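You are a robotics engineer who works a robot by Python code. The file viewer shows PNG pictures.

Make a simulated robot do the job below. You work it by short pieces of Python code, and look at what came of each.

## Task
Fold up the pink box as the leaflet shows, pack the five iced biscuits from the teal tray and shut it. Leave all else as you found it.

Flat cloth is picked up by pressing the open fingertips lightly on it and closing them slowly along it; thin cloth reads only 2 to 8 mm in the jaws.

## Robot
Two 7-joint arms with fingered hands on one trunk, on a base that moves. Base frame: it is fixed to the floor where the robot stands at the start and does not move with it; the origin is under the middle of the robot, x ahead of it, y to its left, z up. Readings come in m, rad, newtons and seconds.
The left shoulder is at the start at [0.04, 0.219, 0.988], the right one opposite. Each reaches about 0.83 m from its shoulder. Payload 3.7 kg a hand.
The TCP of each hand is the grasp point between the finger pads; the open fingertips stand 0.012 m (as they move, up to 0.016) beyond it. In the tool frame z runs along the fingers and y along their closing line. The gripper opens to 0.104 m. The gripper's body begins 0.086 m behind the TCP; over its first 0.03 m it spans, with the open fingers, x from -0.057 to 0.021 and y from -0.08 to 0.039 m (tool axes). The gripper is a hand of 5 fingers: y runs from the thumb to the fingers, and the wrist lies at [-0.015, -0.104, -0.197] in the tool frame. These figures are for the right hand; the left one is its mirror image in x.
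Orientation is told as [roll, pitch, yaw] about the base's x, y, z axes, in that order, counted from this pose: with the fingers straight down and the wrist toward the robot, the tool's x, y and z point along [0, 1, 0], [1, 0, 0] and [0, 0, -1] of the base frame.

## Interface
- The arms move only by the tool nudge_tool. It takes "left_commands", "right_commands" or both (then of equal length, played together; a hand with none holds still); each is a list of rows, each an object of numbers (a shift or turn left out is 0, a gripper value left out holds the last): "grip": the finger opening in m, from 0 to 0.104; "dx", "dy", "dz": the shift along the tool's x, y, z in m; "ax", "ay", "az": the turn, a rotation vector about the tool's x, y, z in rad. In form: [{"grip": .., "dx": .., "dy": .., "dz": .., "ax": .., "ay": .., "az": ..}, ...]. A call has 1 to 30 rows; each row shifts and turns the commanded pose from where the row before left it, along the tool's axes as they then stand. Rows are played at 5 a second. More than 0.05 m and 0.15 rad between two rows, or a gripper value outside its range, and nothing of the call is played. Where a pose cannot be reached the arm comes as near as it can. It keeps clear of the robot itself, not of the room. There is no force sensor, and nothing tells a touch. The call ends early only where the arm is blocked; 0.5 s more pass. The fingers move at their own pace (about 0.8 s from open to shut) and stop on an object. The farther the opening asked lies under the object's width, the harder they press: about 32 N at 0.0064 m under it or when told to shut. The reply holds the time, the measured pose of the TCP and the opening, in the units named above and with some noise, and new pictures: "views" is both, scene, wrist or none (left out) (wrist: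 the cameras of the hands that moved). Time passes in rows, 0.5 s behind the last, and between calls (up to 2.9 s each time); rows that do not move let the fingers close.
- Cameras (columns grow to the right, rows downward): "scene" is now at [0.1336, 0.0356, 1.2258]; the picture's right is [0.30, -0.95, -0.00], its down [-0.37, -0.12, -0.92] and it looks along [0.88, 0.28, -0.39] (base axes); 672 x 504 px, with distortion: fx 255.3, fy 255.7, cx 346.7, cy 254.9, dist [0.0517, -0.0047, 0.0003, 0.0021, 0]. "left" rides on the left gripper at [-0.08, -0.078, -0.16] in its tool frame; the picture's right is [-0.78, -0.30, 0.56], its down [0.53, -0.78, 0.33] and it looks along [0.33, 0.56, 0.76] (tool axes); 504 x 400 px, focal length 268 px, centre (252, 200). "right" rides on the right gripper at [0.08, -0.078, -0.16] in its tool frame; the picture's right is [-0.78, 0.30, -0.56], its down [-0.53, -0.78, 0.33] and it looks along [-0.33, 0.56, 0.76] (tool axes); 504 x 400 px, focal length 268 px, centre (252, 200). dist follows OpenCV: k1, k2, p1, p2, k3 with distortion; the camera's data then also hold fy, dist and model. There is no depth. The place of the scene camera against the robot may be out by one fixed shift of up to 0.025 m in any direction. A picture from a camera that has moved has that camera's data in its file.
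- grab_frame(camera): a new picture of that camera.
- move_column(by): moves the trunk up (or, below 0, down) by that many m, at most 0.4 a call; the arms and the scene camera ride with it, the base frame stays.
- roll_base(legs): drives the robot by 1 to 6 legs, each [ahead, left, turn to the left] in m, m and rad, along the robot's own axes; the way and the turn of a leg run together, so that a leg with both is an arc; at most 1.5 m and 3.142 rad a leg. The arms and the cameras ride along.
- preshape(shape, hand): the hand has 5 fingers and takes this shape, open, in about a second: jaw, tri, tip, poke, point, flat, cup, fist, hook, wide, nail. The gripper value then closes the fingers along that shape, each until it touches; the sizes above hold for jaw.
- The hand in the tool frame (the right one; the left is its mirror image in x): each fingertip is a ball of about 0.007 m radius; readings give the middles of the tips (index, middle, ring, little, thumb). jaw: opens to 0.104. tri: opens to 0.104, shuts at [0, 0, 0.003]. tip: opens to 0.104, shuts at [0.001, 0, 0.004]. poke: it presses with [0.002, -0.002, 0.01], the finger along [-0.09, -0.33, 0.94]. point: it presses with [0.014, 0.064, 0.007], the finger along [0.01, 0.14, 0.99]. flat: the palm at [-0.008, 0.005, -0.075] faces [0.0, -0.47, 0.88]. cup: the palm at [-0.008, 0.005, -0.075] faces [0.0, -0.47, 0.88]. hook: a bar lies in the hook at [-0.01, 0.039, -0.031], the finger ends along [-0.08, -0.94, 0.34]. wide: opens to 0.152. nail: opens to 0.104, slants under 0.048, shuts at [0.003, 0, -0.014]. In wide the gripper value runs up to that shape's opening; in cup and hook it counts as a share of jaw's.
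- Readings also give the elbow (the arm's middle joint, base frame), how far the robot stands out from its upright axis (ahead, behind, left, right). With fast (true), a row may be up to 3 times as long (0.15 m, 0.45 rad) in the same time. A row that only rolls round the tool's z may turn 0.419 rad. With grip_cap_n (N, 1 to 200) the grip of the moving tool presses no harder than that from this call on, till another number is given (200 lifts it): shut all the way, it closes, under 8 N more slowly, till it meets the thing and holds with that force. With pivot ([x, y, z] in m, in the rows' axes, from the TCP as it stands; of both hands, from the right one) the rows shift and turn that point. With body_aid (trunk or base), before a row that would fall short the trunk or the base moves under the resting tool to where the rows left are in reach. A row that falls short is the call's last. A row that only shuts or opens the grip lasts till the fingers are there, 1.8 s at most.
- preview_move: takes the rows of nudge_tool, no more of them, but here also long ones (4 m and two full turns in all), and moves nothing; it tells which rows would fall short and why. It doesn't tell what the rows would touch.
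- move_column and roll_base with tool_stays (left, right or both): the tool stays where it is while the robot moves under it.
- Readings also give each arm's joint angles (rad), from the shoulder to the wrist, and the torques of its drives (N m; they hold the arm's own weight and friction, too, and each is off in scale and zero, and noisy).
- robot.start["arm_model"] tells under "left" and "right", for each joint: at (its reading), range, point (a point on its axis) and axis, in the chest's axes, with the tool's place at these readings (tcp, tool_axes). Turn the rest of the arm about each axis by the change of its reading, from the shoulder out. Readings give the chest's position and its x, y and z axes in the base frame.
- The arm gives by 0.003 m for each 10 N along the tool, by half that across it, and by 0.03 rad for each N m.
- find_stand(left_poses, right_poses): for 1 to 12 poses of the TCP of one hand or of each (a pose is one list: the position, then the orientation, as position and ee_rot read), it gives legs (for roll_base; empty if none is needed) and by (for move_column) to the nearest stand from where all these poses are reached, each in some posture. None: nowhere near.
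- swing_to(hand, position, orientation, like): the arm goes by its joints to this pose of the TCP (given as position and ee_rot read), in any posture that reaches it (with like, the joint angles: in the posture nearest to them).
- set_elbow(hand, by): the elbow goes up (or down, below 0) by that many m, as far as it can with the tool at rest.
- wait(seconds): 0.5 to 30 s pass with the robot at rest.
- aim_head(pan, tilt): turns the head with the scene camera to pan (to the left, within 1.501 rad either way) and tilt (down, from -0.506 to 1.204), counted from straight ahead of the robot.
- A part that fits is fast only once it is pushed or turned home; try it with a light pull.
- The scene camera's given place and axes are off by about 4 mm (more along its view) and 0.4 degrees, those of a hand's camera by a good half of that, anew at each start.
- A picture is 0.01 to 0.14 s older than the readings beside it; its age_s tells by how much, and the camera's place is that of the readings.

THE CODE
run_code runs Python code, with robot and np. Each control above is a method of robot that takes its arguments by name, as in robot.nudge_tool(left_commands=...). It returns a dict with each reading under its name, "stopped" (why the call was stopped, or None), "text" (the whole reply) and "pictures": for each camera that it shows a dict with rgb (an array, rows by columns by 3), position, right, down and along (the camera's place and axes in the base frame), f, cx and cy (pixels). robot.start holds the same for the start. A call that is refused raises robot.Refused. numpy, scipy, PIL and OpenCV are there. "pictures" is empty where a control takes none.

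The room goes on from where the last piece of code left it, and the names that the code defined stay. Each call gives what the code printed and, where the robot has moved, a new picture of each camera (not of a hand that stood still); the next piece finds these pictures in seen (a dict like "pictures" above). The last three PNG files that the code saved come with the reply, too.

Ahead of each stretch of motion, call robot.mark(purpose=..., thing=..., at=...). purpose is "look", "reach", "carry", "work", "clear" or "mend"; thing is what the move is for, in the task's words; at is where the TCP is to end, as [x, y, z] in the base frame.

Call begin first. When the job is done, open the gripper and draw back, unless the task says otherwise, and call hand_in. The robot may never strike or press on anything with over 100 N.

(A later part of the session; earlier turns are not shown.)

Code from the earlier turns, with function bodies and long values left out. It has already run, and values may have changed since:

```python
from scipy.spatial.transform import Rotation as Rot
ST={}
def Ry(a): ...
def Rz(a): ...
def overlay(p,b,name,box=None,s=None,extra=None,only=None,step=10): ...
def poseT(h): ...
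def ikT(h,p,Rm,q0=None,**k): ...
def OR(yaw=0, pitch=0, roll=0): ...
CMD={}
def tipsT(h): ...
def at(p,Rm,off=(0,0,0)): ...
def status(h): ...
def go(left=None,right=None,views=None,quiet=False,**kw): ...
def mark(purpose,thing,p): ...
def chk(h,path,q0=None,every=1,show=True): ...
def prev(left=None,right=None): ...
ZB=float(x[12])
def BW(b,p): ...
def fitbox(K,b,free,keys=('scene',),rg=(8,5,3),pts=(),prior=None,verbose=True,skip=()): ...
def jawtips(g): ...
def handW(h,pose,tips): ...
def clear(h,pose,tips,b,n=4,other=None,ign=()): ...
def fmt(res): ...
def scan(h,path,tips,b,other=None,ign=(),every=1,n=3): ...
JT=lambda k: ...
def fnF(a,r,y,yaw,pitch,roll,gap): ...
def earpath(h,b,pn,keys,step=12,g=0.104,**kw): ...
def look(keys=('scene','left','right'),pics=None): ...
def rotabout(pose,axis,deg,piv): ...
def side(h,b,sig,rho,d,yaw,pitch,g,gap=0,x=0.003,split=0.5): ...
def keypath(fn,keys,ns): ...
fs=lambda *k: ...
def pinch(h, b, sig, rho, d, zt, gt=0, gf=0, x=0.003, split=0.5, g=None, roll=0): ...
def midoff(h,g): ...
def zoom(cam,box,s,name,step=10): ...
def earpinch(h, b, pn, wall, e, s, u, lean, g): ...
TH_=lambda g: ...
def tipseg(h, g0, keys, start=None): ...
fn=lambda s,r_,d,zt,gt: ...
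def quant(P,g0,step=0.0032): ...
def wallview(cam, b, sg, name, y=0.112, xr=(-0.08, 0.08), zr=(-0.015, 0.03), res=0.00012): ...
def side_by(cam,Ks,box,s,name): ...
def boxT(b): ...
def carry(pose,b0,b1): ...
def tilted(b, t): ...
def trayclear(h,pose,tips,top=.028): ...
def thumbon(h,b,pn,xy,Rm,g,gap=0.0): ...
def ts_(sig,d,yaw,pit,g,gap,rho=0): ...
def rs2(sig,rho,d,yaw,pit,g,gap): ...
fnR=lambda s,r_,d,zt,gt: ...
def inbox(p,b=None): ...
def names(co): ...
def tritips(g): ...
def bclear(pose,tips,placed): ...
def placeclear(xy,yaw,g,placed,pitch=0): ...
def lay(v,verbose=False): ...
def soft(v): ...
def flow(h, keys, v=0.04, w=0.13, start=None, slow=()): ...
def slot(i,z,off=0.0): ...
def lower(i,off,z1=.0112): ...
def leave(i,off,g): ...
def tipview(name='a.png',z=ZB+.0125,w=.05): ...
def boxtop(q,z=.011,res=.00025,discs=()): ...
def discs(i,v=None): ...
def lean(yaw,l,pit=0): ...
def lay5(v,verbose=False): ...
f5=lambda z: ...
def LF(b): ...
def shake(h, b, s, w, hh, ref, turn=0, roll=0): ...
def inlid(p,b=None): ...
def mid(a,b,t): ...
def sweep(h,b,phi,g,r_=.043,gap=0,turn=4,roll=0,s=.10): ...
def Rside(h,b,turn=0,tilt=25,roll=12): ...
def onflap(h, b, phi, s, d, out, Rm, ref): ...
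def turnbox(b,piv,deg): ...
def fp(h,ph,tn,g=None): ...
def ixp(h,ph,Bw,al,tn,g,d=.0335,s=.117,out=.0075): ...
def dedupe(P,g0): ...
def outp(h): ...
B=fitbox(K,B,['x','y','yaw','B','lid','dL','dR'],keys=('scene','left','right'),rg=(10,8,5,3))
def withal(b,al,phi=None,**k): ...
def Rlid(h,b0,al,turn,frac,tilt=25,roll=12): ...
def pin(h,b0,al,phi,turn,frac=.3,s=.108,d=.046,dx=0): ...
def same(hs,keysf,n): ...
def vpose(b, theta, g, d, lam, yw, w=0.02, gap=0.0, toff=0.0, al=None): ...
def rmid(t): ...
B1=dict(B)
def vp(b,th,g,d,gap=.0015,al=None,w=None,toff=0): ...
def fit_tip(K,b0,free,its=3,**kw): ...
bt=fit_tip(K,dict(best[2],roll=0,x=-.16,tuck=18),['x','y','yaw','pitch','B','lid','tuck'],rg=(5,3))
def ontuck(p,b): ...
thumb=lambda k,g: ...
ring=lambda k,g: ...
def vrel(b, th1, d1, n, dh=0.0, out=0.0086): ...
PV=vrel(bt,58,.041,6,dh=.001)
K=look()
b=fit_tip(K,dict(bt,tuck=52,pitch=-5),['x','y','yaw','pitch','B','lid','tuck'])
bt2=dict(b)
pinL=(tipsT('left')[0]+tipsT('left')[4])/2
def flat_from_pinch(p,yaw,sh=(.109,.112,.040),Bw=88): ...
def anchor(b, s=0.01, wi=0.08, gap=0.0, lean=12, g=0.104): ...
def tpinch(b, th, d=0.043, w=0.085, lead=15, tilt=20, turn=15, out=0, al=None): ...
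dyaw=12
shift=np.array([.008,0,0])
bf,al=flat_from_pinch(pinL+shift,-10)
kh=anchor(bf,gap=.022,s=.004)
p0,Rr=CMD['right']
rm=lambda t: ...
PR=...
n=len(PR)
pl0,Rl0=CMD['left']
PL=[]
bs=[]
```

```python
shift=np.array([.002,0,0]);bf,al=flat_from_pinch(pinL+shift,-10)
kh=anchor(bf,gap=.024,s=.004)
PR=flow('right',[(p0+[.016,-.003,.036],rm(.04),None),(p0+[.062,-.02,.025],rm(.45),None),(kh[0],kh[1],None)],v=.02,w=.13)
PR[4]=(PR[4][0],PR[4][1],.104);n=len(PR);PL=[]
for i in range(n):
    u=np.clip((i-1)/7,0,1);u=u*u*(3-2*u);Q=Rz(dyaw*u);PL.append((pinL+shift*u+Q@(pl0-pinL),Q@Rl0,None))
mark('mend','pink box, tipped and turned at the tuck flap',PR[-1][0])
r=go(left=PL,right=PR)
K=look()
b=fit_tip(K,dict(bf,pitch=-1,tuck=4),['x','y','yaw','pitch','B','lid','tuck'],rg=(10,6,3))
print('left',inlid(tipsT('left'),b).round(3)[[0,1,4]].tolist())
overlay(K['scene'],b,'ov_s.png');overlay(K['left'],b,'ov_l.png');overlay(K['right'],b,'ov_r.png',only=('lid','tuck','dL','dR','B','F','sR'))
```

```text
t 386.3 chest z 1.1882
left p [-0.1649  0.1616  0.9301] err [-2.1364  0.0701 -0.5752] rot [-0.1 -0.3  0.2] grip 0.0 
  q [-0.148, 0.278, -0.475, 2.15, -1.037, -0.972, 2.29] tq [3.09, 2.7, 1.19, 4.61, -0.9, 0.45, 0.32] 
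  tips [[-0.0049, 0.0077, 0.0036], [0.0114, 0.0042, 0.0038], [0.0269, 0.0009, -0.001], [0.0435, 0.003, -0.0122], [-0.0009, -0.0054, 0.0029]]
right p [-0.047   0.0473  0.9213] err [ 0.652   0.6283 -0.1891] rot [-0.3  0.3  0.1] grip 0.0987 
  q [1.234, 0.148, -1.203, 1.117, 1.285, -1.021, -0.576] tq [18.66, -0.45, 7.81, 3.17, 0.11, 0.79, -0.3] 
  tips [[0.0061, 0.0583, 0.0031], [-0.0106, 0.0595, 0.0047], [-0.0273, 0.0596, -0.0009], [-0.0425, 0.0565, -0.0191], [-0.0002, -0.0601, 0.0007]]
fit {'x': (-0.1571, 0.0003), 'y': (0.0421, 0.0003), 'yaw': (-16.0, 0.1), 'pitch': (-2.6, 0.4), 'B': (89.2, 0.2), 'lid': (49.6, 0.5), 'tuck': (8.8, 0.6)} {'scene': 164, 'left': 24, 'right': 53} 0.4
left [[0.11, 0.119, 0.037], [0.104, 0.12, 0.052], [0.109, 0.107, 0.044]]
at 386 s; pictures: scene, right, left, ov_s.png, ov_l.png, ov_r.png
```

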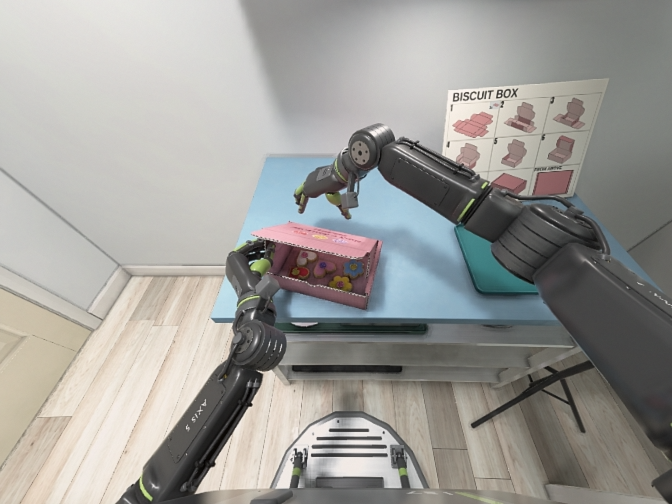

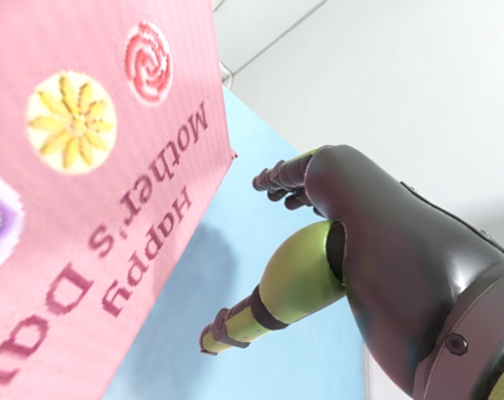

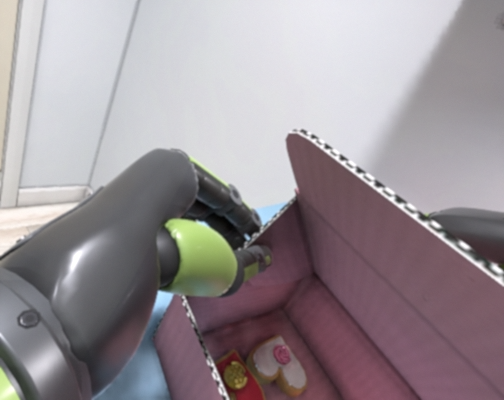

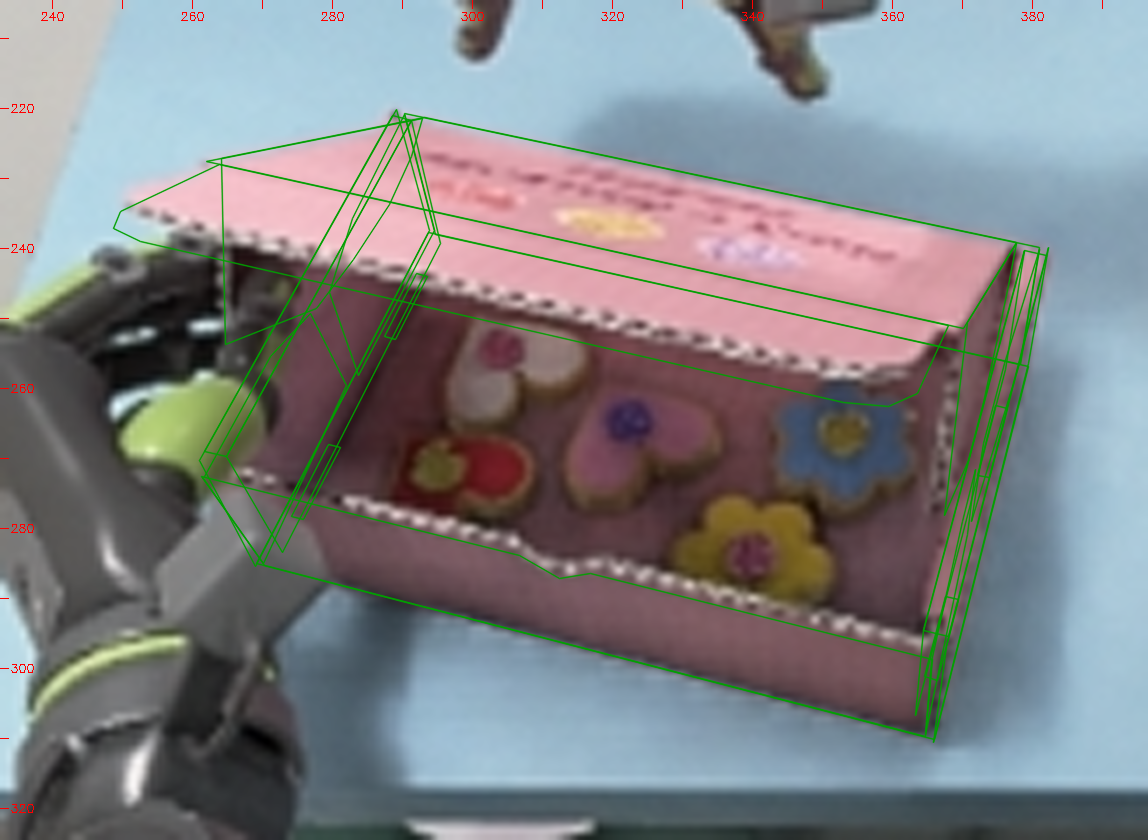

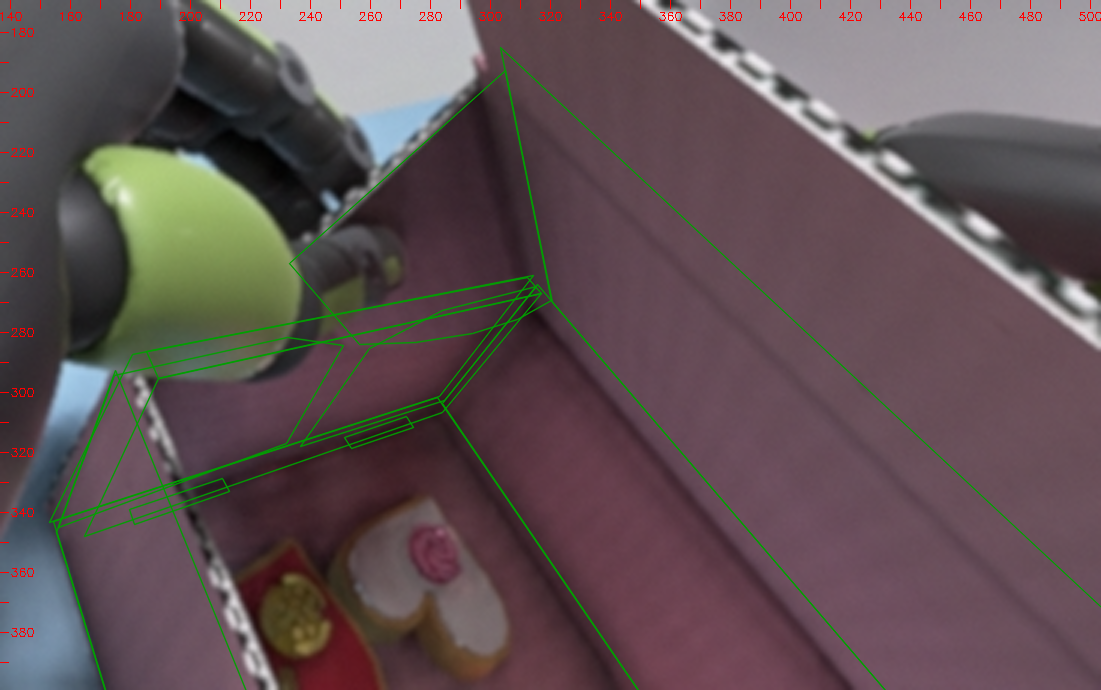

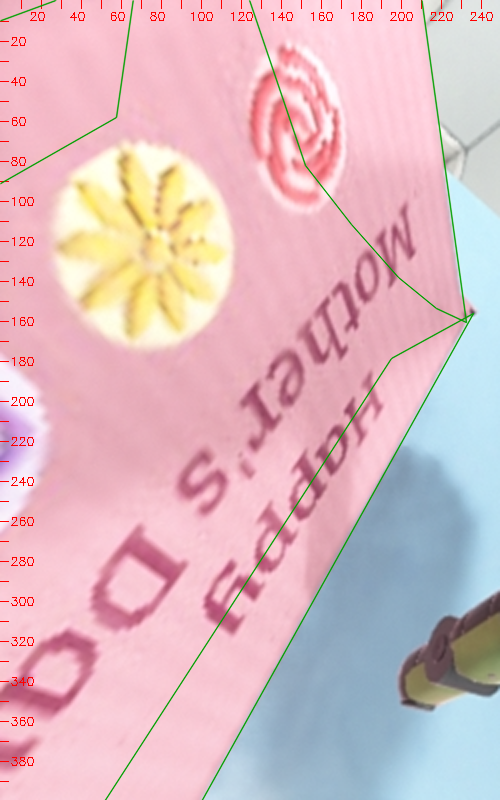

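```python
b=fitbox(K,dict(b,pitch=0,z=ZB,tuck=1,lid=52),['x','y','yaw','B','lid'],keys=('scene','left','right'),rg=(5,3))
B.update(b);B2=dict(b);al2=180-b['B']-b['lid'];print(al2)
overlay(K['scene'],b,'ov_s.png');overlay(K['left'],b,'ov_l.png')
for lean in(12,6,0):
    ka=anchor(B2,lean=lean,gap=-.004);q,ep,er,mg,el=ikT('right',*ka,it=80);print(lean,ka[0].round(3),q.round(2),'mg %.2f'%mg,fmt(clear('right',ka,jawtips(.104),B2,4,ign=[('tip[04]','.*')])), fmt(clear('right',ka,jawtips(.104),B2,1,ign=[('(?!cam).*','.*')])))
print('left',inlid(tipsT('left'),b).round(3).tolist());print(inbox(tipsT('left'),b).round(3).tolist())
```

```text
fit {'x': (-0.158, 0.0002), 'y': (0.0431, 0.0002), 'yaw': (-16.0, 0.1), 'B': (88.5, 0.2), 'lid': (52.2, 0.3)} {'scene': 165, 'left': 19, 'right': 54} 0.46
39.346488309528766
12 [-0.079  0.042  0.904] [ 1.18  0.23 -1.26  1.33  1.12 -0.98 -0.29] mg 0.63 thumb/lid 2  f0/lid 3  tip1/lid 9  tip1/B 9 cam/tuck 21
6 [-0.079  0.042  0.903] [ 1.19  0.21 -1.23  1.23  1.25 -1.02 -0.37] mg 0.61 thumb/lid 3  f0/lid 4  tip1/lid 8  tip1/B 8 cam/tuck 40
0 [-0.079  0.042  0.903] [ 1.2   0.17 -1.2   1.12  1.37 -1.06 -0.44] mg 0.58 thumb/lid 4  f0/lid 5  tip1/lid 7  tip1/B 7 cam/tuck 59
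left [[0.115, 0.118, 0.036], [0.109, 0.119, 0.052], [0.107, 0.12, 0.068], [0.112, 0.127, 0.086], [0.113, 0.106, 0.043]]
[[-0.034, 0.118, 0.113], [-0.039, 0.119, 0.097], [-0.048, 0.12, 0.083], [-0.063, 0.127, 0.072], [-0.037, 0.106, 0.106]]
at 386 s; pictures: ov_s.png, ov_l.png
```

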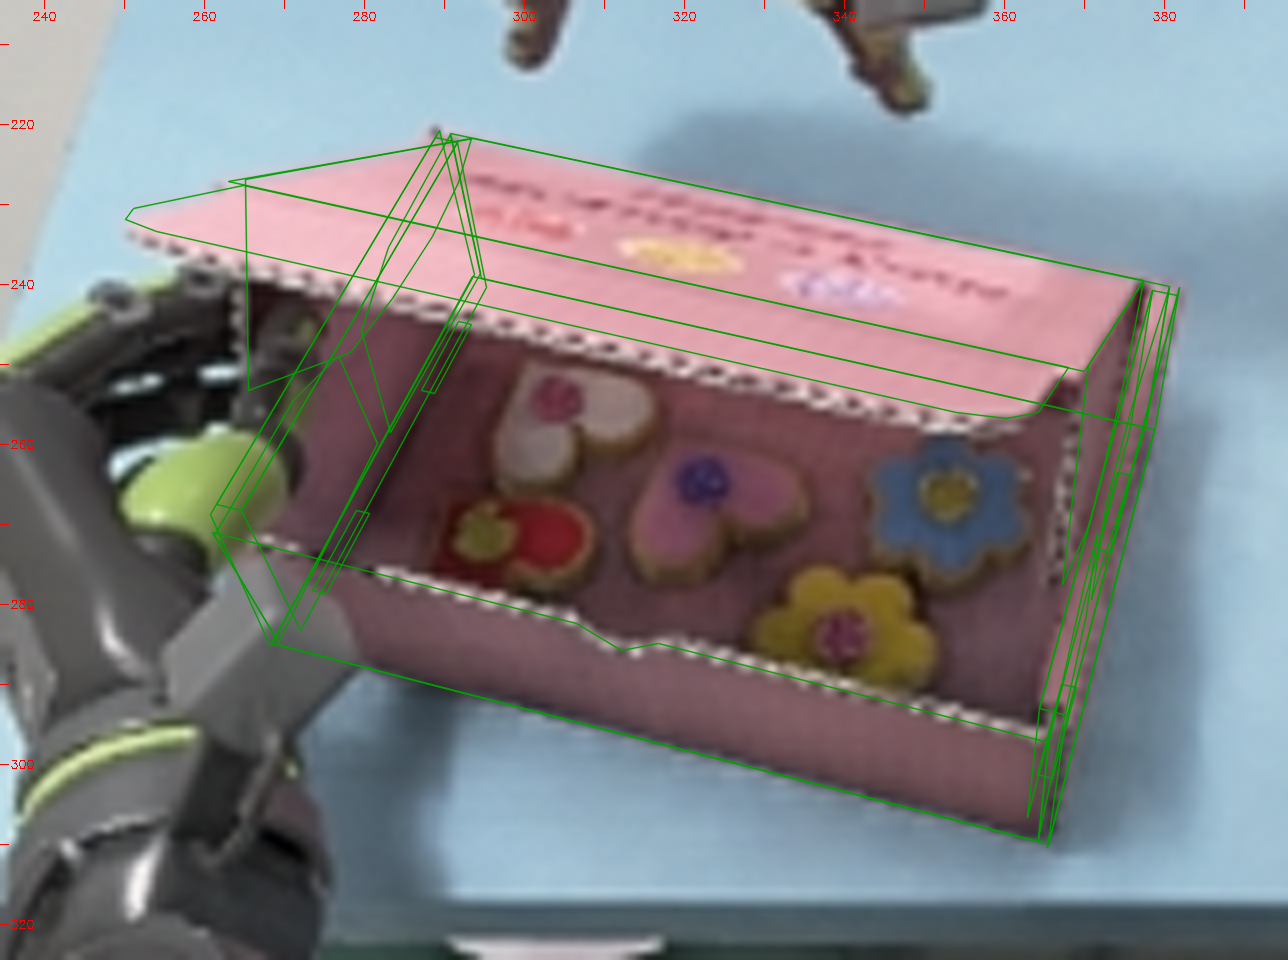

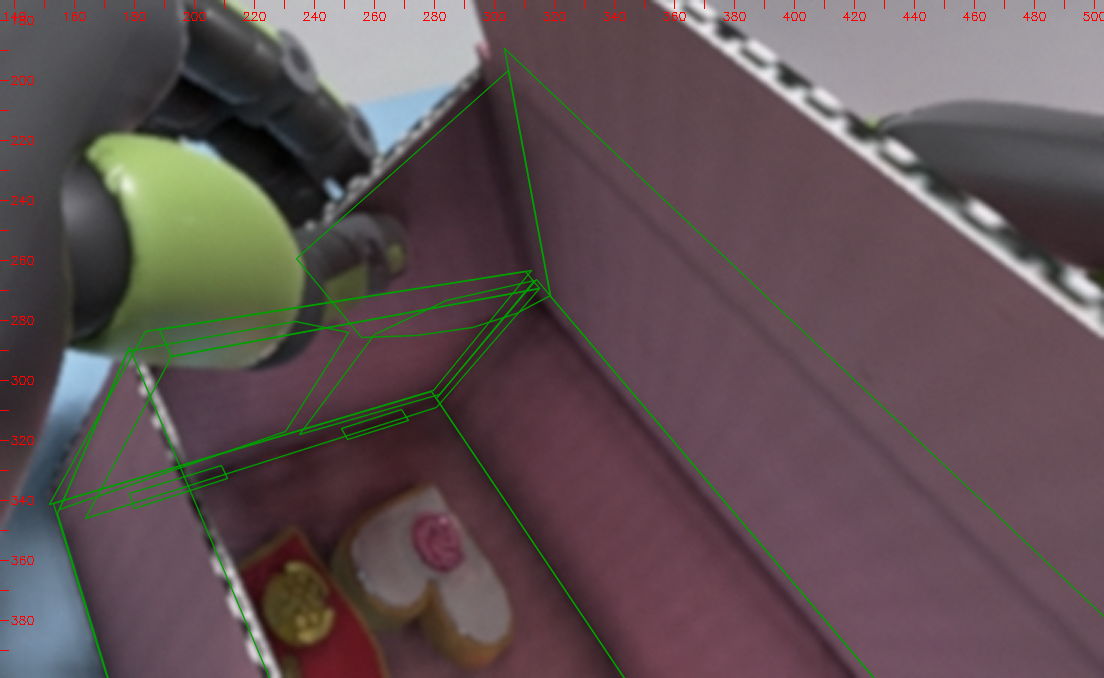

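```python
o,A=LF(B2);S_,Y_,N_=A.T
TILT,TURN=0,22
ka=anchor(B2,s=.008,lean=8,gap=-.001,wi=.08)
kp=tpinch(dict(B2,tuck=2),2,w=.135,lead=10,tilt=TILT,turn=TURN)
p0,Rl=CMD['left'];lm=lambda t:mid((p0,Rl),kp,t)[1]
print(np.degrees(Rot.from_matrix(Rl.T@kp[1]).magnitude()))
k1=(p0+.028*(S_*.89+N_*.45)+Y_*.003+[0,0,.004],Rl,None)
k2=(BW(B2,(-.072,.152,.118)),lm(.08),None)
k3=(BW(B2,(-.055,.185,.155)),lm(.5),None)
PL=flow('left',[k1,k2,k3,(kp[0],kp[1],None)],v=.028,w=.135)
for i,k in enumerate(PL):
    print(i,inbox(k[0],B2).round(3),fmt(clear('left',k,jawtips(.022 if i<5 else .035),B2,3,other=handW('right',ka,jawtips(.104)))))
chk('left',PL,every=2)
prev(PL,None)
```

```text
122.74827044024028
0 [-0.064  0.115  0.118] tip4/dL 12  tip0/dL 15  tip1/dL 17
1 [-0.071  0.144  0.118] tip4/dL 16  thumb/dL 24  tip4/rL 36
2 [-0.072  0.157  0.119] tip4/dL 26  thumb/dL 32  tip4/rL 42
3 [-0.069  0.165  0.122] tip4/dL 32  thumb/dL 38  tip4/rL 49
4 [-0.066  0.172  0.128] tip4/dL 39  thumb/dL 43  thumb/tuck 47
5 [-0.062  0.177  0.134] tip4/dL 39  thumb/tuck 44  thumb/dL 45
6 [-0.059  0.181  0.142] tip4/dL 44  thumb/tuck 47  tip4/lid 47
7 [-0.056  0.184  0.149] tip4/lid 47  tip4/dL 48  tip4/tuck 50
8 [-0.055  0.185  0.155] tip4/lid 48  tip4/tuck 50  tip4/dL 50
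9 [-0.055  0.184  0.16 ] tip4/lid 49  tip4/tuck 49  tip4/dL 52
10 [-0.056  0.182  0.164] tip4/tuck 48  tip4/lid 49  tip4/dL 53
11 [-0.057  0.178  0.169] tip4/tuck 46  tip4/lid 49  thumb/tuck 52
12 [-0.058  0.173  0.174] tip4/tuck 43  tip4/lid 49  thumb/tuck 51
13 [-0.061  0.167  0.178] tip4/tuck 39  tip4/lid 48  thumb/tuck 48
14 [-0.063  0.159  0.182] tip4/tuck 34  thumb/tuck 44  tip4/lid 47
15 [-0.067  0.149  0.187] tip4/tuck 29  thumb/tuck 40  tip4/lid 47
16 [-0.071  0.138  0.191] tip4/tuck 23  thumb/tuck 34  tip0/tuck 37
0 [-0.188  0.171  0.941] [-0.24  0.27 -0.42  2.24 -1.02 -0.94  2.24] err 0.000 0.00 mg 0.27 [-0.65  0.28  0.89]
2 [-0.183  0.214  0.941] [-0.17  0.35 -0.23  2.36 -0.45 -1.13  1.92] err 0.000 0.00 mg 0.15 [-0.63  0.31  0.89]
4 [-0.174  0.227  0.95 ] [ 0.04  0.37 -0.11  2.37 -0.03 -1.49  1.73] err 0.000 0.00 mg 0.14 [-0.57  0.32  0.89]
6 [-0.164  0.234  0.964] [ 0.3   0.47 -0.08  2.26  0.32 -1.81  1.77] err 0.000 0.00 mg 0.19 [-0.5   0.35  0.92]
8 [-0.16   0.236  0.977] [ 0.6   0.82 -0.36  2.07  0.86 -1.81  2.07] err 0.000 0.00 mg 0.20 [-0.46  0.43  1.02]
10 [-0.161  0.234  0.987] [ 0.97  0.98 -0.75  1.85  1.3  -1.72  2.14] err 0.000 0.00 mg 0.29 [-0.44  0.46  1.09]
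12 [-0.166  0.226  0.996] [ 1.28  0.97 -1.11  1.62  1.64 -1.72  2.07] err 0.000 0.00 mg 0.29 [-0.41  0.45  1.14]
14 [-0.175  0.213  1.005] [ 1.49  0.9  -1.43  1.39  1.95 -1.76  1.98] err 0.000 0.00 mg 0.25 [-0.39  0.44  1.17]
16 [-0.188  0.195  1.013] [ 1.58  0.79 -1.65  1.2   2.23 -1.85  1.91] err 0.000 0.00 mg 0.16 [-0.36  0.41  1.19]
every row is in reach
left fingertips at the last pose, as now bent (base frame): [[0.54, 0.267, 1.002], [0.527, 0.266, 1.013], [0.515, 0.27, 1.024], [0.502, 0.281, 1.033], [0.542, 0.263, 1.015]]
at 386 s; pictures: scene
```

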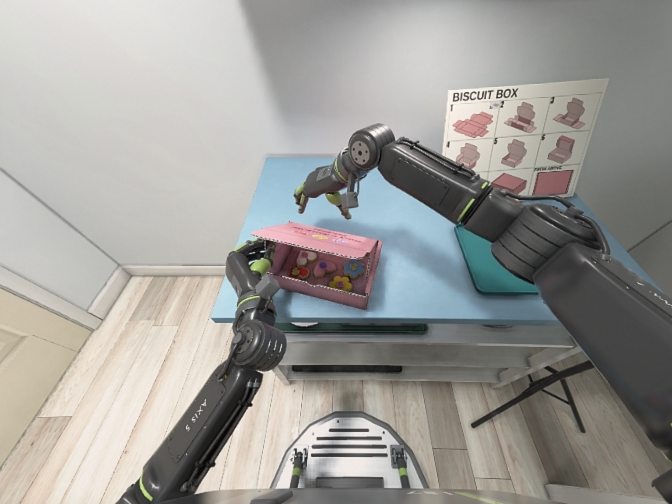

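```python
TILT,TURN=-5,22
kp=tpinch(dict(B2,tuck=2),2,w=.135,lead=16,tilt=TILT,turn=TURN)
k2=(BW(B2,(-.070,.150,.118)),lm(.08),None)
k3=(BW(B2,(-.058,.172,.155)),lm(.5),None)
PL=flow('left',[k1,k2,k3,(kp[0],kp[1],None)],v=.028,w=.135)
PL[7]=(PL[7][0],PL[7][1],.04)
print(min(clear('left',k,jawtips(.022 if i<7 else .04),B2,1,other=handW('right',ka,jawtips(.104)))[0][0] for i,k in enumerate(PL)))
ER=np.array([.0006,.0006,-.0002])
kab=anchor(B2,s=.008,lean=8,gap=.008,wi=.08)
PR=flow('right',[(kab[0]-ER,kab[1],None),(ka[0]-ER,ka[1],None)],v=.010,w=.06)
print(len(PR));scan('right',PR,jawtips(.104),B2)
prev(PL,None)
mark('reach','hinge of the pink box, to hold it down',PR[-1][0])
r=go(right=PR)
print(inlid(tipsT('right'),B2).round(4))
```

```text
0.012567474527096108
4
0 tip0/lid 20  tip0/B 21  tip4/lid 25
1 tip0/lid 14  tip0/B 16  tip4/lid 16
2 tip4/lid 8  tip0/lid 8  tip4/B 10
3 tip4/lid -1  tip0/lid -1  tip4/B 3
every row is in reach
left fingertips at the last pose, as now bent (base frame): [[0.541, 0.267, 1.002], [0.527, 0.265, 1.012], [0.514, 0.267, 1.022], [0.499, 0.277, 1.03], [0.542, 0.263, 1.015]]
t 387.6 chest z 1.1883
right p [-0.0761  0.0418  0.9044] err [ 0.1657  1.3548 -0.3512] rot [-0.1 -0.  -0.2] grip 0.0987 
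  q [1.194, 0.218, -1.244, 1.269, 1.215, -1.007, -0.337] tq [17.26, -1.51, 8.34, 2.7, 0.23, 0.88, -0.34] 
  tips [[0.0061, 0.0583, 0.0031], [-0.0106, 0.0595, 0.0047], [-0.0273, 0.0596, -0.0009], [-0.0425, 0.0565, -0.0191], [-0.0002, -0.0601, 0.0007]]
[[ 0.0082  0.0799 -0.0074]
 [-0.0043  0.0802 -0.0186]
 [-0.0115  0.0794 -0.0347]
 [-0.0083  0.0754 -0.058 ]
 [ 0.0094 -0.0387 -0.0084]]
at 388 s; pictures: scene, right
```

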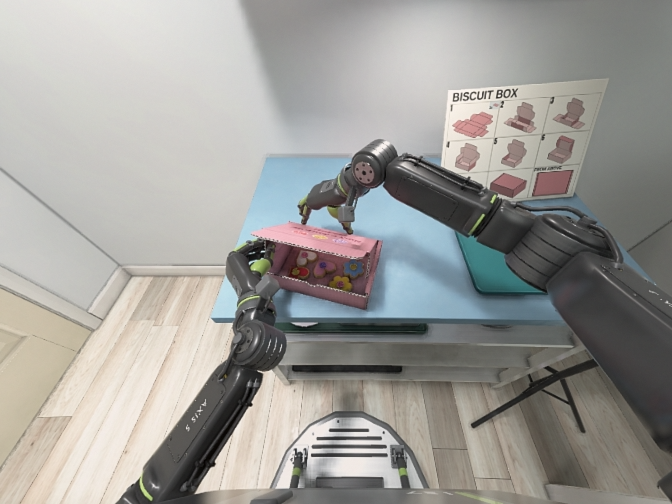

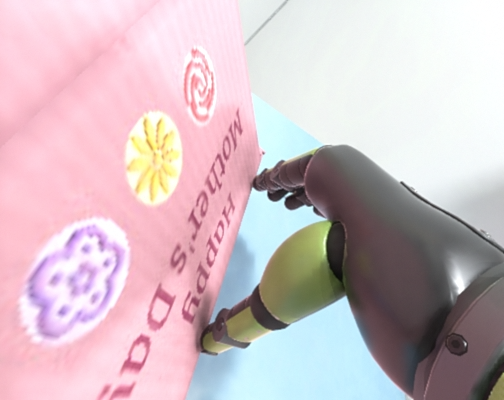

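```python
K=look()
zoom('right',(170,130,330,380),4,'z1.png');zoom('scene',(280,195,390,265),9,'z2.png')
b=fitbox(K,B2,['x','y','yaw','B','lid'],keys=('scene','left','right'),rg=(5,3))
print(inlid(tipsT('right'),b).round(4))
```

```text
fit {'x': (-0.1581, 0.0002), 'y': (0.0431, 0.0002), 'yaw': (-16.0, 0.1), 'B': (88.0, 0.3), 'lid': (52.8, 0.4)} {'scene': 156, 'left': 19, 'right': 45} 0.48
[[ 0.0086  0.0799 -0.0071]
 [-0.004   0.0802 -0.0183]
 [-0.0112  0.0794 -0.0344]
 [-0.008   0.0754 -0.0577]
 [ 0.0098 -0.0387 -0.0081]]
at 388 s; pictures: z1.png, z2.png
```

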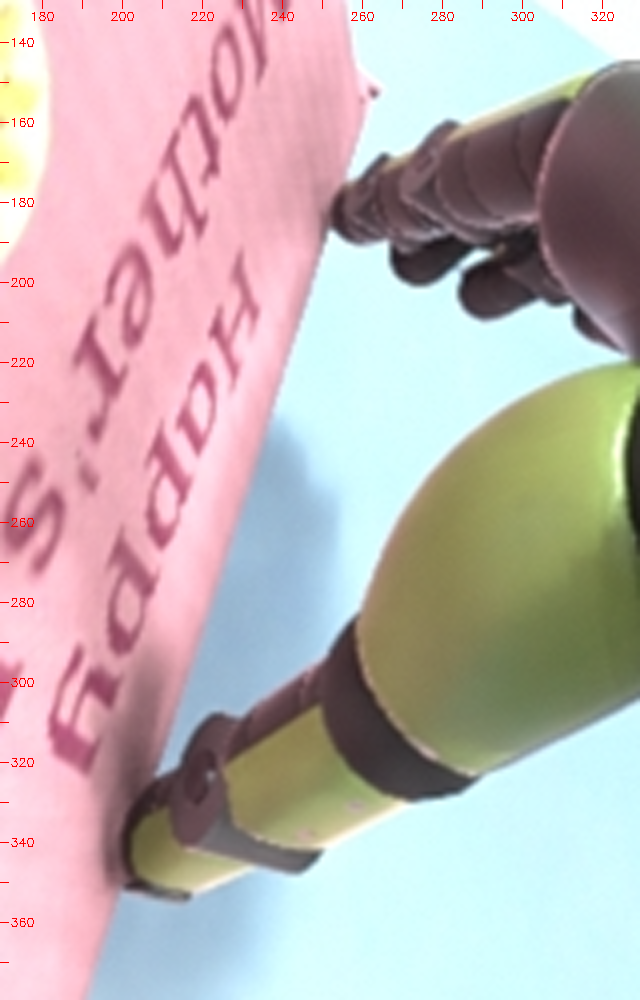

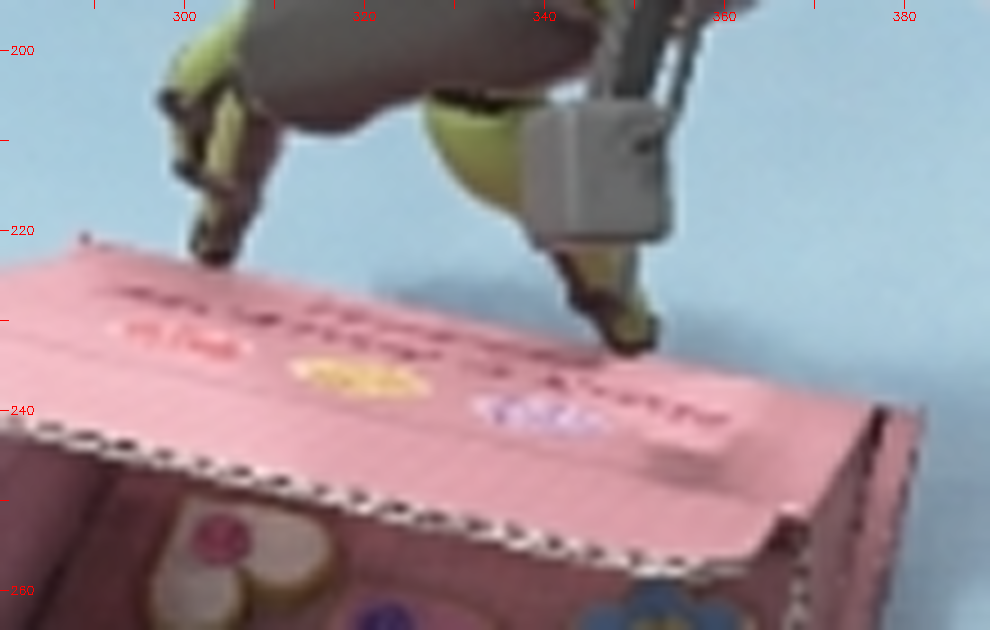

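```python
pr,Rr=CMD['right'];kpress=(pr+Rz(B2['yaw'])@np.array([-.0012,0,-.0038]),Rr,None)
mark('reach','tuck flap of the lid',PL[-1][0])
r=go(left=[(p0,Rl,.022)]+PL,right=[kpress])
K=look();b=fitbox(K,B2,['x','y','yaw','B','lid','dL'],keys=('scene','left','right'))
print(inlid(tipsT('right'),b).round(4)[[0,4]]);print(inlid(tipsT('left'),b).round(4))
overlay(K['scene'],b,'ov_s.png');overlay(K['left'],b,'ov_l.png',only=('lid','tuck','dL','sL','rL','F'))
```

```text
t 391.9 chest z 1.1858
left p [-0.1899  0.1963  1.0136] err [-1.693   1.1804  0.2173] rot [ 0.1 -0.1 -0. ] grip 0.0395 
  q [1.152, 0.805, -0.88, 1.391, 1.848, -2.009, 2.154] tq [12.84, 4.95, 5.74, 0.73, 0.47, -0.19, 0.32] 
  tips [[-0.0058, 0.0272, 0.004], [0.0114, 0.027, 0.0038], [0.0275, 0.0274, -0.0002], [0.0419, 0.0288, -0.0118], [0.0004, -0.0278, 0.0025]]
right p [-0.0785  0.0418  0.9003] err [-1.0577  0.9928 -0.6512] rot [-0.2  0.1 -0. ] grip 0.0957 
  q [1.19, 0.223, -1.246, 1.283, 1.208, -1.005, -0.328] tq [17.13, -1.28, 7.91, 2.55, 0.29, 0.84, -0.25] 
  tips [[0.0061, 0.0583, 0.0031], [-0.0106, 0.0595, 0.0047], [-0.0273, 0.0596, -0.0009], [-0.0425, 0.0565, -0.0191], [0.0011, -0.0549, 0.0022]]
fit {'x': (-0.165, 0.0002), 'y': (0.0492, 0.0002), 'yaw': (-15.1, 0.1), 'B': (88.4, 0.2), 'lid': (40.5, 0.3), 'dL': (84.1, 12.3)} {'scene': 182, 'left': 99, 'right': 49} 0.52
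[[ 0.0018  0.074  -0.0085]
 [ 0.0036 -0.0393 -0.0066]]
[[0.1663 0.1427 0.0525]
 [0.1814 0.1416 0.0608]
 [0.1961 0.1442 0.0679]
 [0.2108 0.1544 0.0727]
 [0.196  0.1226 0.0103]]
at 392 s; pictures: scene, right, left, ov_s.png, ov_l.png
```

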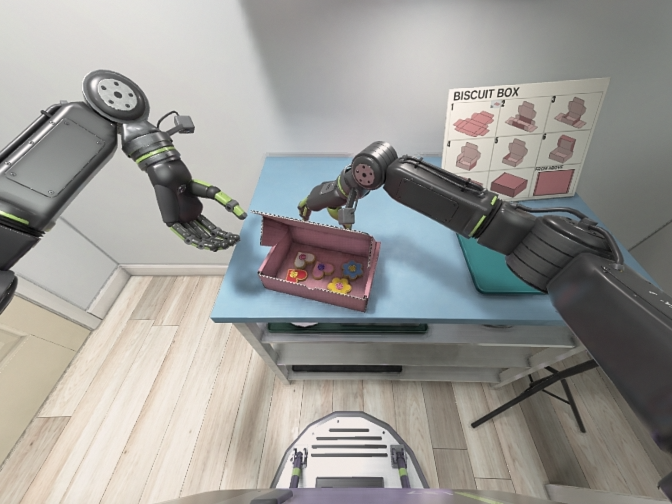

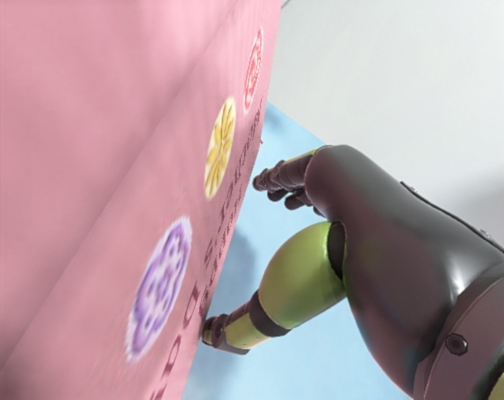

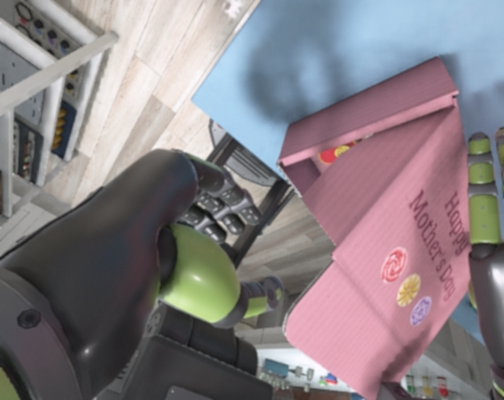

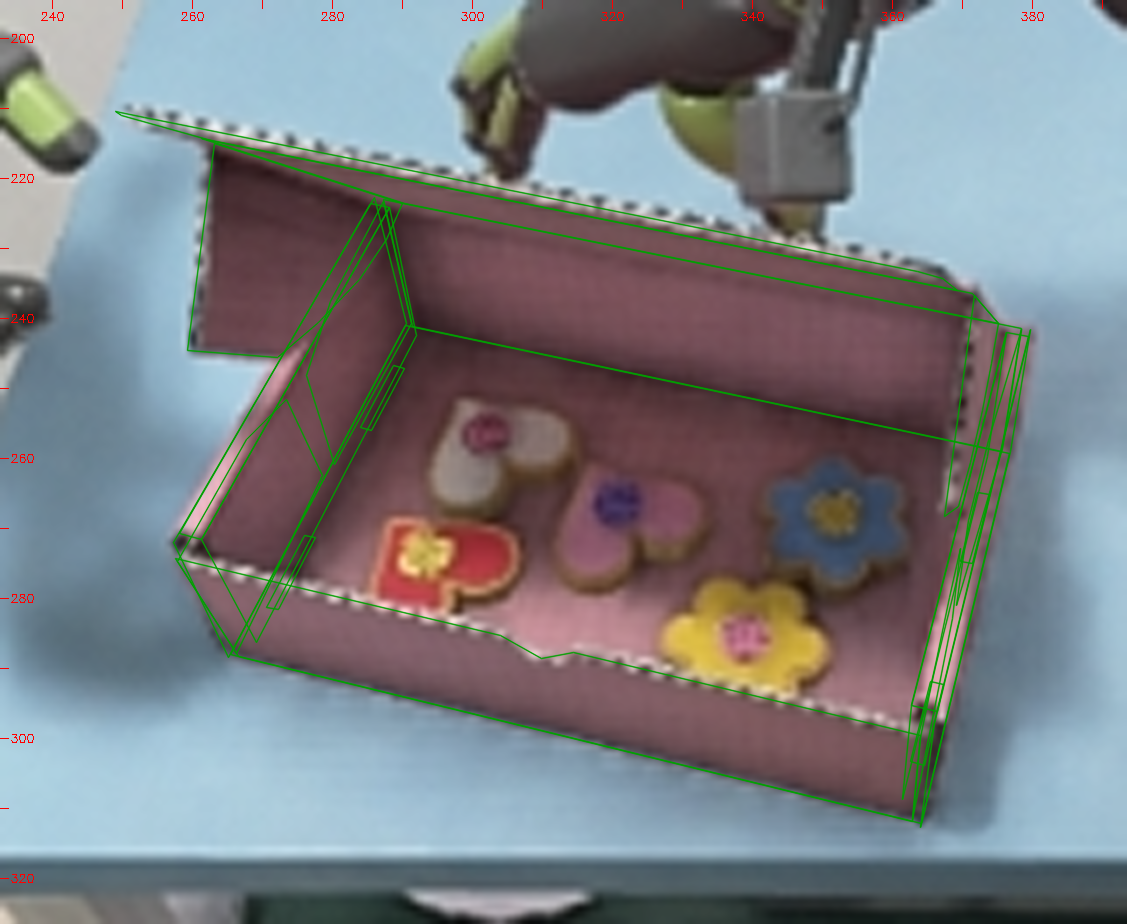

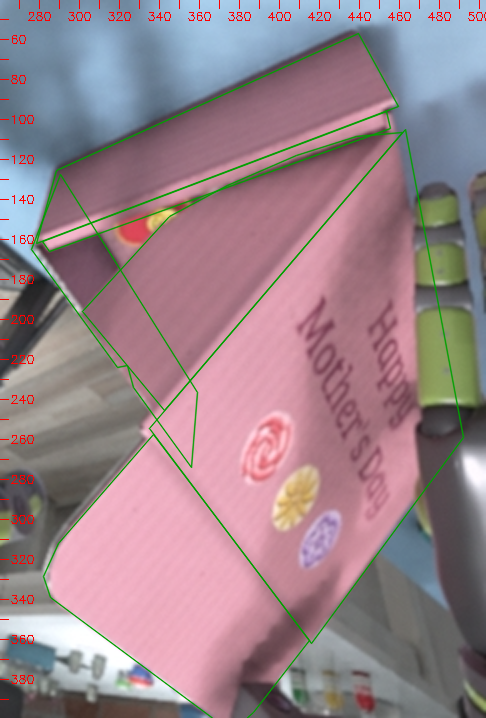

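```python
B.update(b);B3=dict(b);al3=180-b['B']-b['lid'];print(al3,fmt(clear('right',poseT('right'),jawtips(.1),B3,4)))
zoom('left',(330,250,504,400),5,'z1.png')
EL=np.array([-.0017,.0012,.0002]);ER=np.array([-.0005,.001,-.0004])
def tthumb(b,al,th,g,d,w=.080,lead=25,tilt=-5,turn=22,out=0):
    # left hand with its thumb ball on the tuck's outer face at (d,w)
    bb=withal(b,al);Rm=tpinch(bb,th,lead=lead,tilt=tilt,turn=turn)[1]
    o,A=LF(bb);S,Y,N=A.T;t=np.radians(th);e=S*np.cos(t)+N*np.sin(t);n=S*np.sin(t)-N*np.cos(t)
    k=at(o+S*.1498+Y*w+e*d+n*(out+.009),Rm,jawtips(g)[4]*[-1,1,1]);return (k[0]-EL,k[1])
ka=anchor(withal(B3,38),s=.008,lean=8,gap=-.003,wi=.076)
print('right move',inbox(ka[0]-ER,B3)-inbox(CMD['right'][0],B3))
for tilt in(-5,-12):
  keys=[tthumb(B3,al3,1,.04,.052,w=.118,lead=36,tilt=tilt,out=.008),tthumb(B3,al3,1,.04,.053,w=.088,lead=38,tilt=tilt,out=.008),tthumb(B3,al3-1,2,.04,.053,lead=38,tilt=tilt),tthumb(B3,44,4,.04,.051,lead=32,tilt=tilt),tthumb(B3,37,5,.04,.049,lead=26,tilt=tilt)]
  PL=flow('left',[(k[0],k[1],None) for k in keys],v=.014,w=.08);print(len(PL));chk('left',PL,every=3);prev(PL,None)
  for k,al in zip(keys,(al3,al3,al3-1,44,37)):print(fmt(clear('left',k,jawtips(.04),withal(B3,al,tuck=2),3,other=handW('right',ka,jawtips(.1)))),'|',fmt(clear('left',k,jawtips(.04),withal(B3,al,tuck=2),1,other=handW('right',ka,jawtips(.1)),ign=[('.*','(?!other).*')])))
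```

```text
51.076197523324936 cam/tuck -3  tip4/lid -2  tip4/B -0  tip0/lid -0
right move [-0.0077  0.0012  0.0024]
9
0 [-0.177  0.192  1.026] [ 1.35  0.86 -1.18  1.37  1.98 -1.85  2.08] err 0.000 0.00 mg 0.16 [-0.38  0.43  1.15]
3 [-0.177  0.16   1.034] [ 1.52  0.89 -1.43  1.49  2.09 -1.62  2.09] err 0.000 0.00 mg 0.38 [-0.38  0.44  1.18]
6 [-0.203  0.155  1.011] [ 1.49  1.   -1.47  1.68  2.06 -1.47  2.09] err 0.000 0.00 mg 0.54 [-0.41  0.46  1.17]
8 [-0.218  0.159  0.989] [ 1.44  1.06 -1.47  1.77  2.02 -1.39  2.08] err 0.000 0.00 mg 0.62 [-0.43  0.47  1.16]
every row is in reach
left fingertips at the last pose, as now bent (base frame): [[0.522, 0.232, 0.961], [0.505, 0.231, 0.963], [0.489, 0.233, 0.966], [0.473, 0.244, 0.971], [0.522, 0.212, 1.013]]
tip4/tuck 14  thumb/tuck 24  tip0/tuck 31 | tip4/other-palm 127
tip4/tuck 10  tip0/tuck 12  thumb/tuck 15 | tip0/other-palm 108
tip4/tuck 1  thumb/tuck 6  tip0/tuck 21 | tip0/other-palm 108
tip4/tuck -1  thumb/tuck 5  tip0/tuck 25 | tip4/other-cam 119
tip4/tuck -2  thumb/tuck 4  tip0/tuck 28 | tip4/other-cam 127
9
0 [-0.178  0.193  1.026] [ 1.34  0.88 -1.15  1.41  1.98 -1.83  2.14] err 0.000 0.00 mg 0.17 [-0.39  0.44  1.14]
3 [-0.177  0.163  1.034] [ 1.5   0.94 -1.39  1.57  2.05 -1.58  2.23] err 0.000 0.00 mg 0.43 [-0.4   0.45  1.18]
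6 [-0.204  0.155  1.012] [ 1.49  1.04 -1.46  1.76  2.02 -1.41  2.24] err 0.000 0.00 mg 0.60 [-0.42  0.47  1.17]
8 [-0.22   0.159  0.989] [ 1.43  1.11 -1.47  1.85  1.98 -1.32  2.22] err 0.000 0.00 mg 0.67 [-0.44  0.48  1.17]
every row is in reach
left fingertips at the last pose, as now bent (base frame): [[0.52, 0.232, 0.962], [0.503, 0.229, 0.963], [0.487, 0.23, 0.966], [0.47, 0.238, 0.971], [0.523, 0.212, 1.013]]
tip4/tuck 14  thumb/tuck 24  tip0/tuck 32 | tip4/other-palm 127
tip4/tuck 10  tip0/tuck 14  thumb/tuck 15 | tip0/other-palm 110
tip4/tuck 1  thumb/tuck 6  tip0/tuck 22 | tip0/other-palm 111
tip4/tuck -1  thumb/tuck 4  tip0/tuck 26 | tip4/other-cam 119
tip4/tuck -2  thumb/tuck 4  tip0/tuck 30 | tip4/other-cam 127
at 395 s; pictures: scene, z1.png
```

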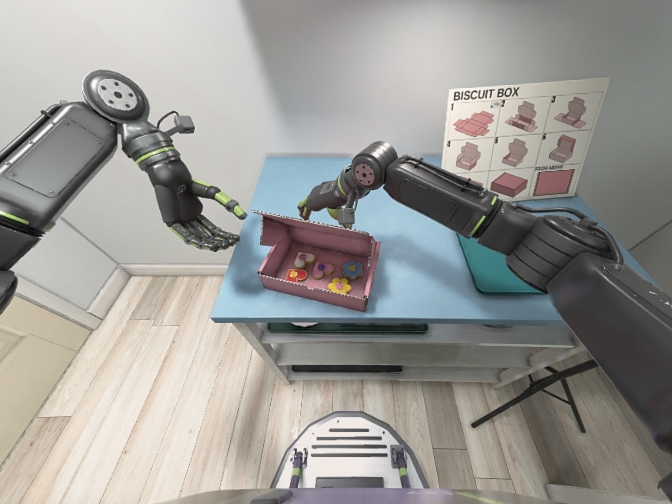

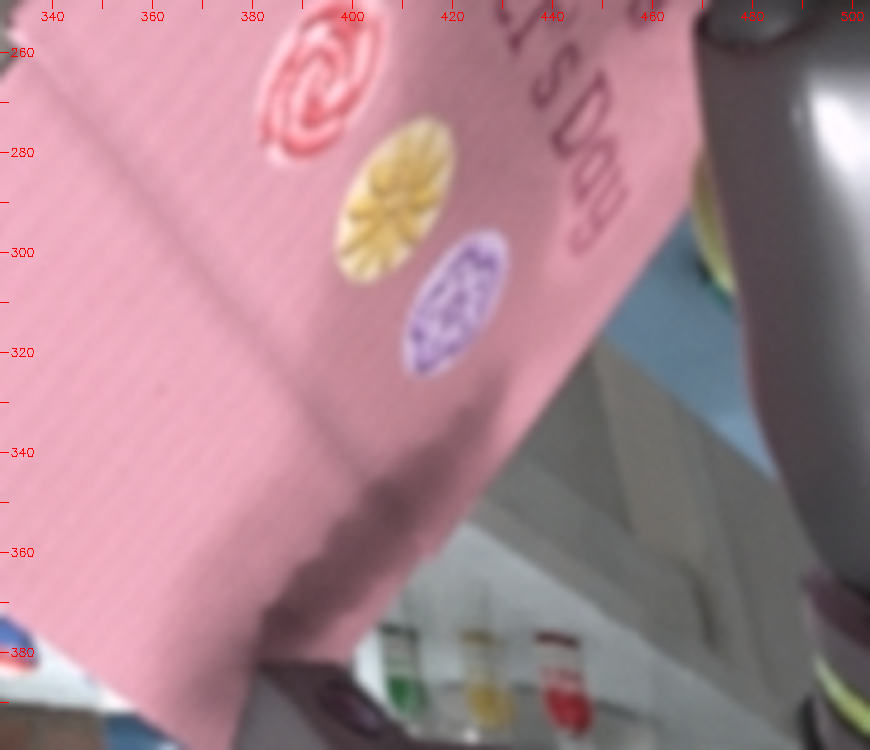

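```python
TILT=-8
keys=[tthumb(B3,al3,1,.04,.052,w=.118,lead=34,tilt=TILT,out=.008),tthumb(B3,al3,1,.04,.053,w=.088,lead=38,tilt=TILT,out=.008),tthumb(B3,al3-1,2,.04,.053,lead=38,tilt=TILT),tthumb(B3,44,4,.04,.051,lead=31,tilt=TILT),tthumb(B3,37,5,.04,.049,lead=24,tilt=TILT)]
PL=flow('left',[(k[0],k[1],None) for k in keys],v=.012,w=.08)
mark('reach','tuck flap of the lid',PL[-1][0])
r=go(left=PL);status('right')
K=look();b=fitbox(K,withal(B3,37,tuck=5),['x','y','yaw','B','lid','tuck'],keys=('scene','left','right'))
print(inlid(tipsT('right'),b).round(4)[[0,4]]);print(np.array([ontuck(t,b) for t in tipsT('left')]).round(4))
overlay(K['scene'],b,'ov_s.png');overlay(K['left'],b,'ov_l.png',only=('lid','tuck','dL','sL','rL','F'));zoom('right',(170,130,330,380),4,'z1.png')
```

```text
t 397.2 chest z 1.1853
left p [-0.2226  0.1587  0.9882] err [-2.9281 -0.6043 -1.2531] rot [-0.1 -0.2  0.2] grip 0.0397 
  q [1.049, 1.007, -0.948, 1.801, 1.843, -1.593, 2.234] tq [9.94, 5.73, 5.57, 0.14, 0.25, -0.18, 0.4] 
  tips [[-0.0058, 0.0272, 0.004], [0.0114, 0.027, 0.0038], [0.0275, 0.0274, -0.0002], [0.0419, 0.0288, -0.0118], [-0.0005, -0.0293, 0.0035]]
right p [-0.0784  0.0416  0.8998] err [-0.9847  0.8718 -1.1512] rot [-0.1  0.2 -0.1] grip 0.0942 
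  q [1.189, 0.223, -1.246, 1.281, 1.21, -1.005, -0.33] tq [17.98, -1.37, 8.13, 2.7, 0.11, 0.78, -0.29] 
  tips [[0.0061, 0.0583, 0.0031], [-0.0106, 0.0595, 0.0047], [-0.0273, 0.0596, -0.0009], [-0.0425, 0.0565, -0.0191], [0.0003, -0.0563, 0.002]]
fit {'x': (-0.1663, 0.0002), 'y': (0.0498, 0.0002), 'yaw': (-14.7, 0.1), 'B': (89.3, 0.2), 'lid': (53.7, 0.3), 'tuck': (3.0, 0.8)} {'scene': 186, 'left': 118, 'right': 50} 0.64
[[-0.0031  0.0731 -0.0101]
 [-0.0004 -0.0417 -0.0087]]
[[ 0.0211  0.0983 -0.0377]
 [ 0.0365  0.096  -0.045 ]
 [ 0.0518  0.0977 -0.0513]
 [ 0.0673  0.1069 -0.0555]
 [ 0.0465  0.077   0.0084]]
at 398 s; pictures: scene, left, ov_s.png, ov_l.png, z1.png
```

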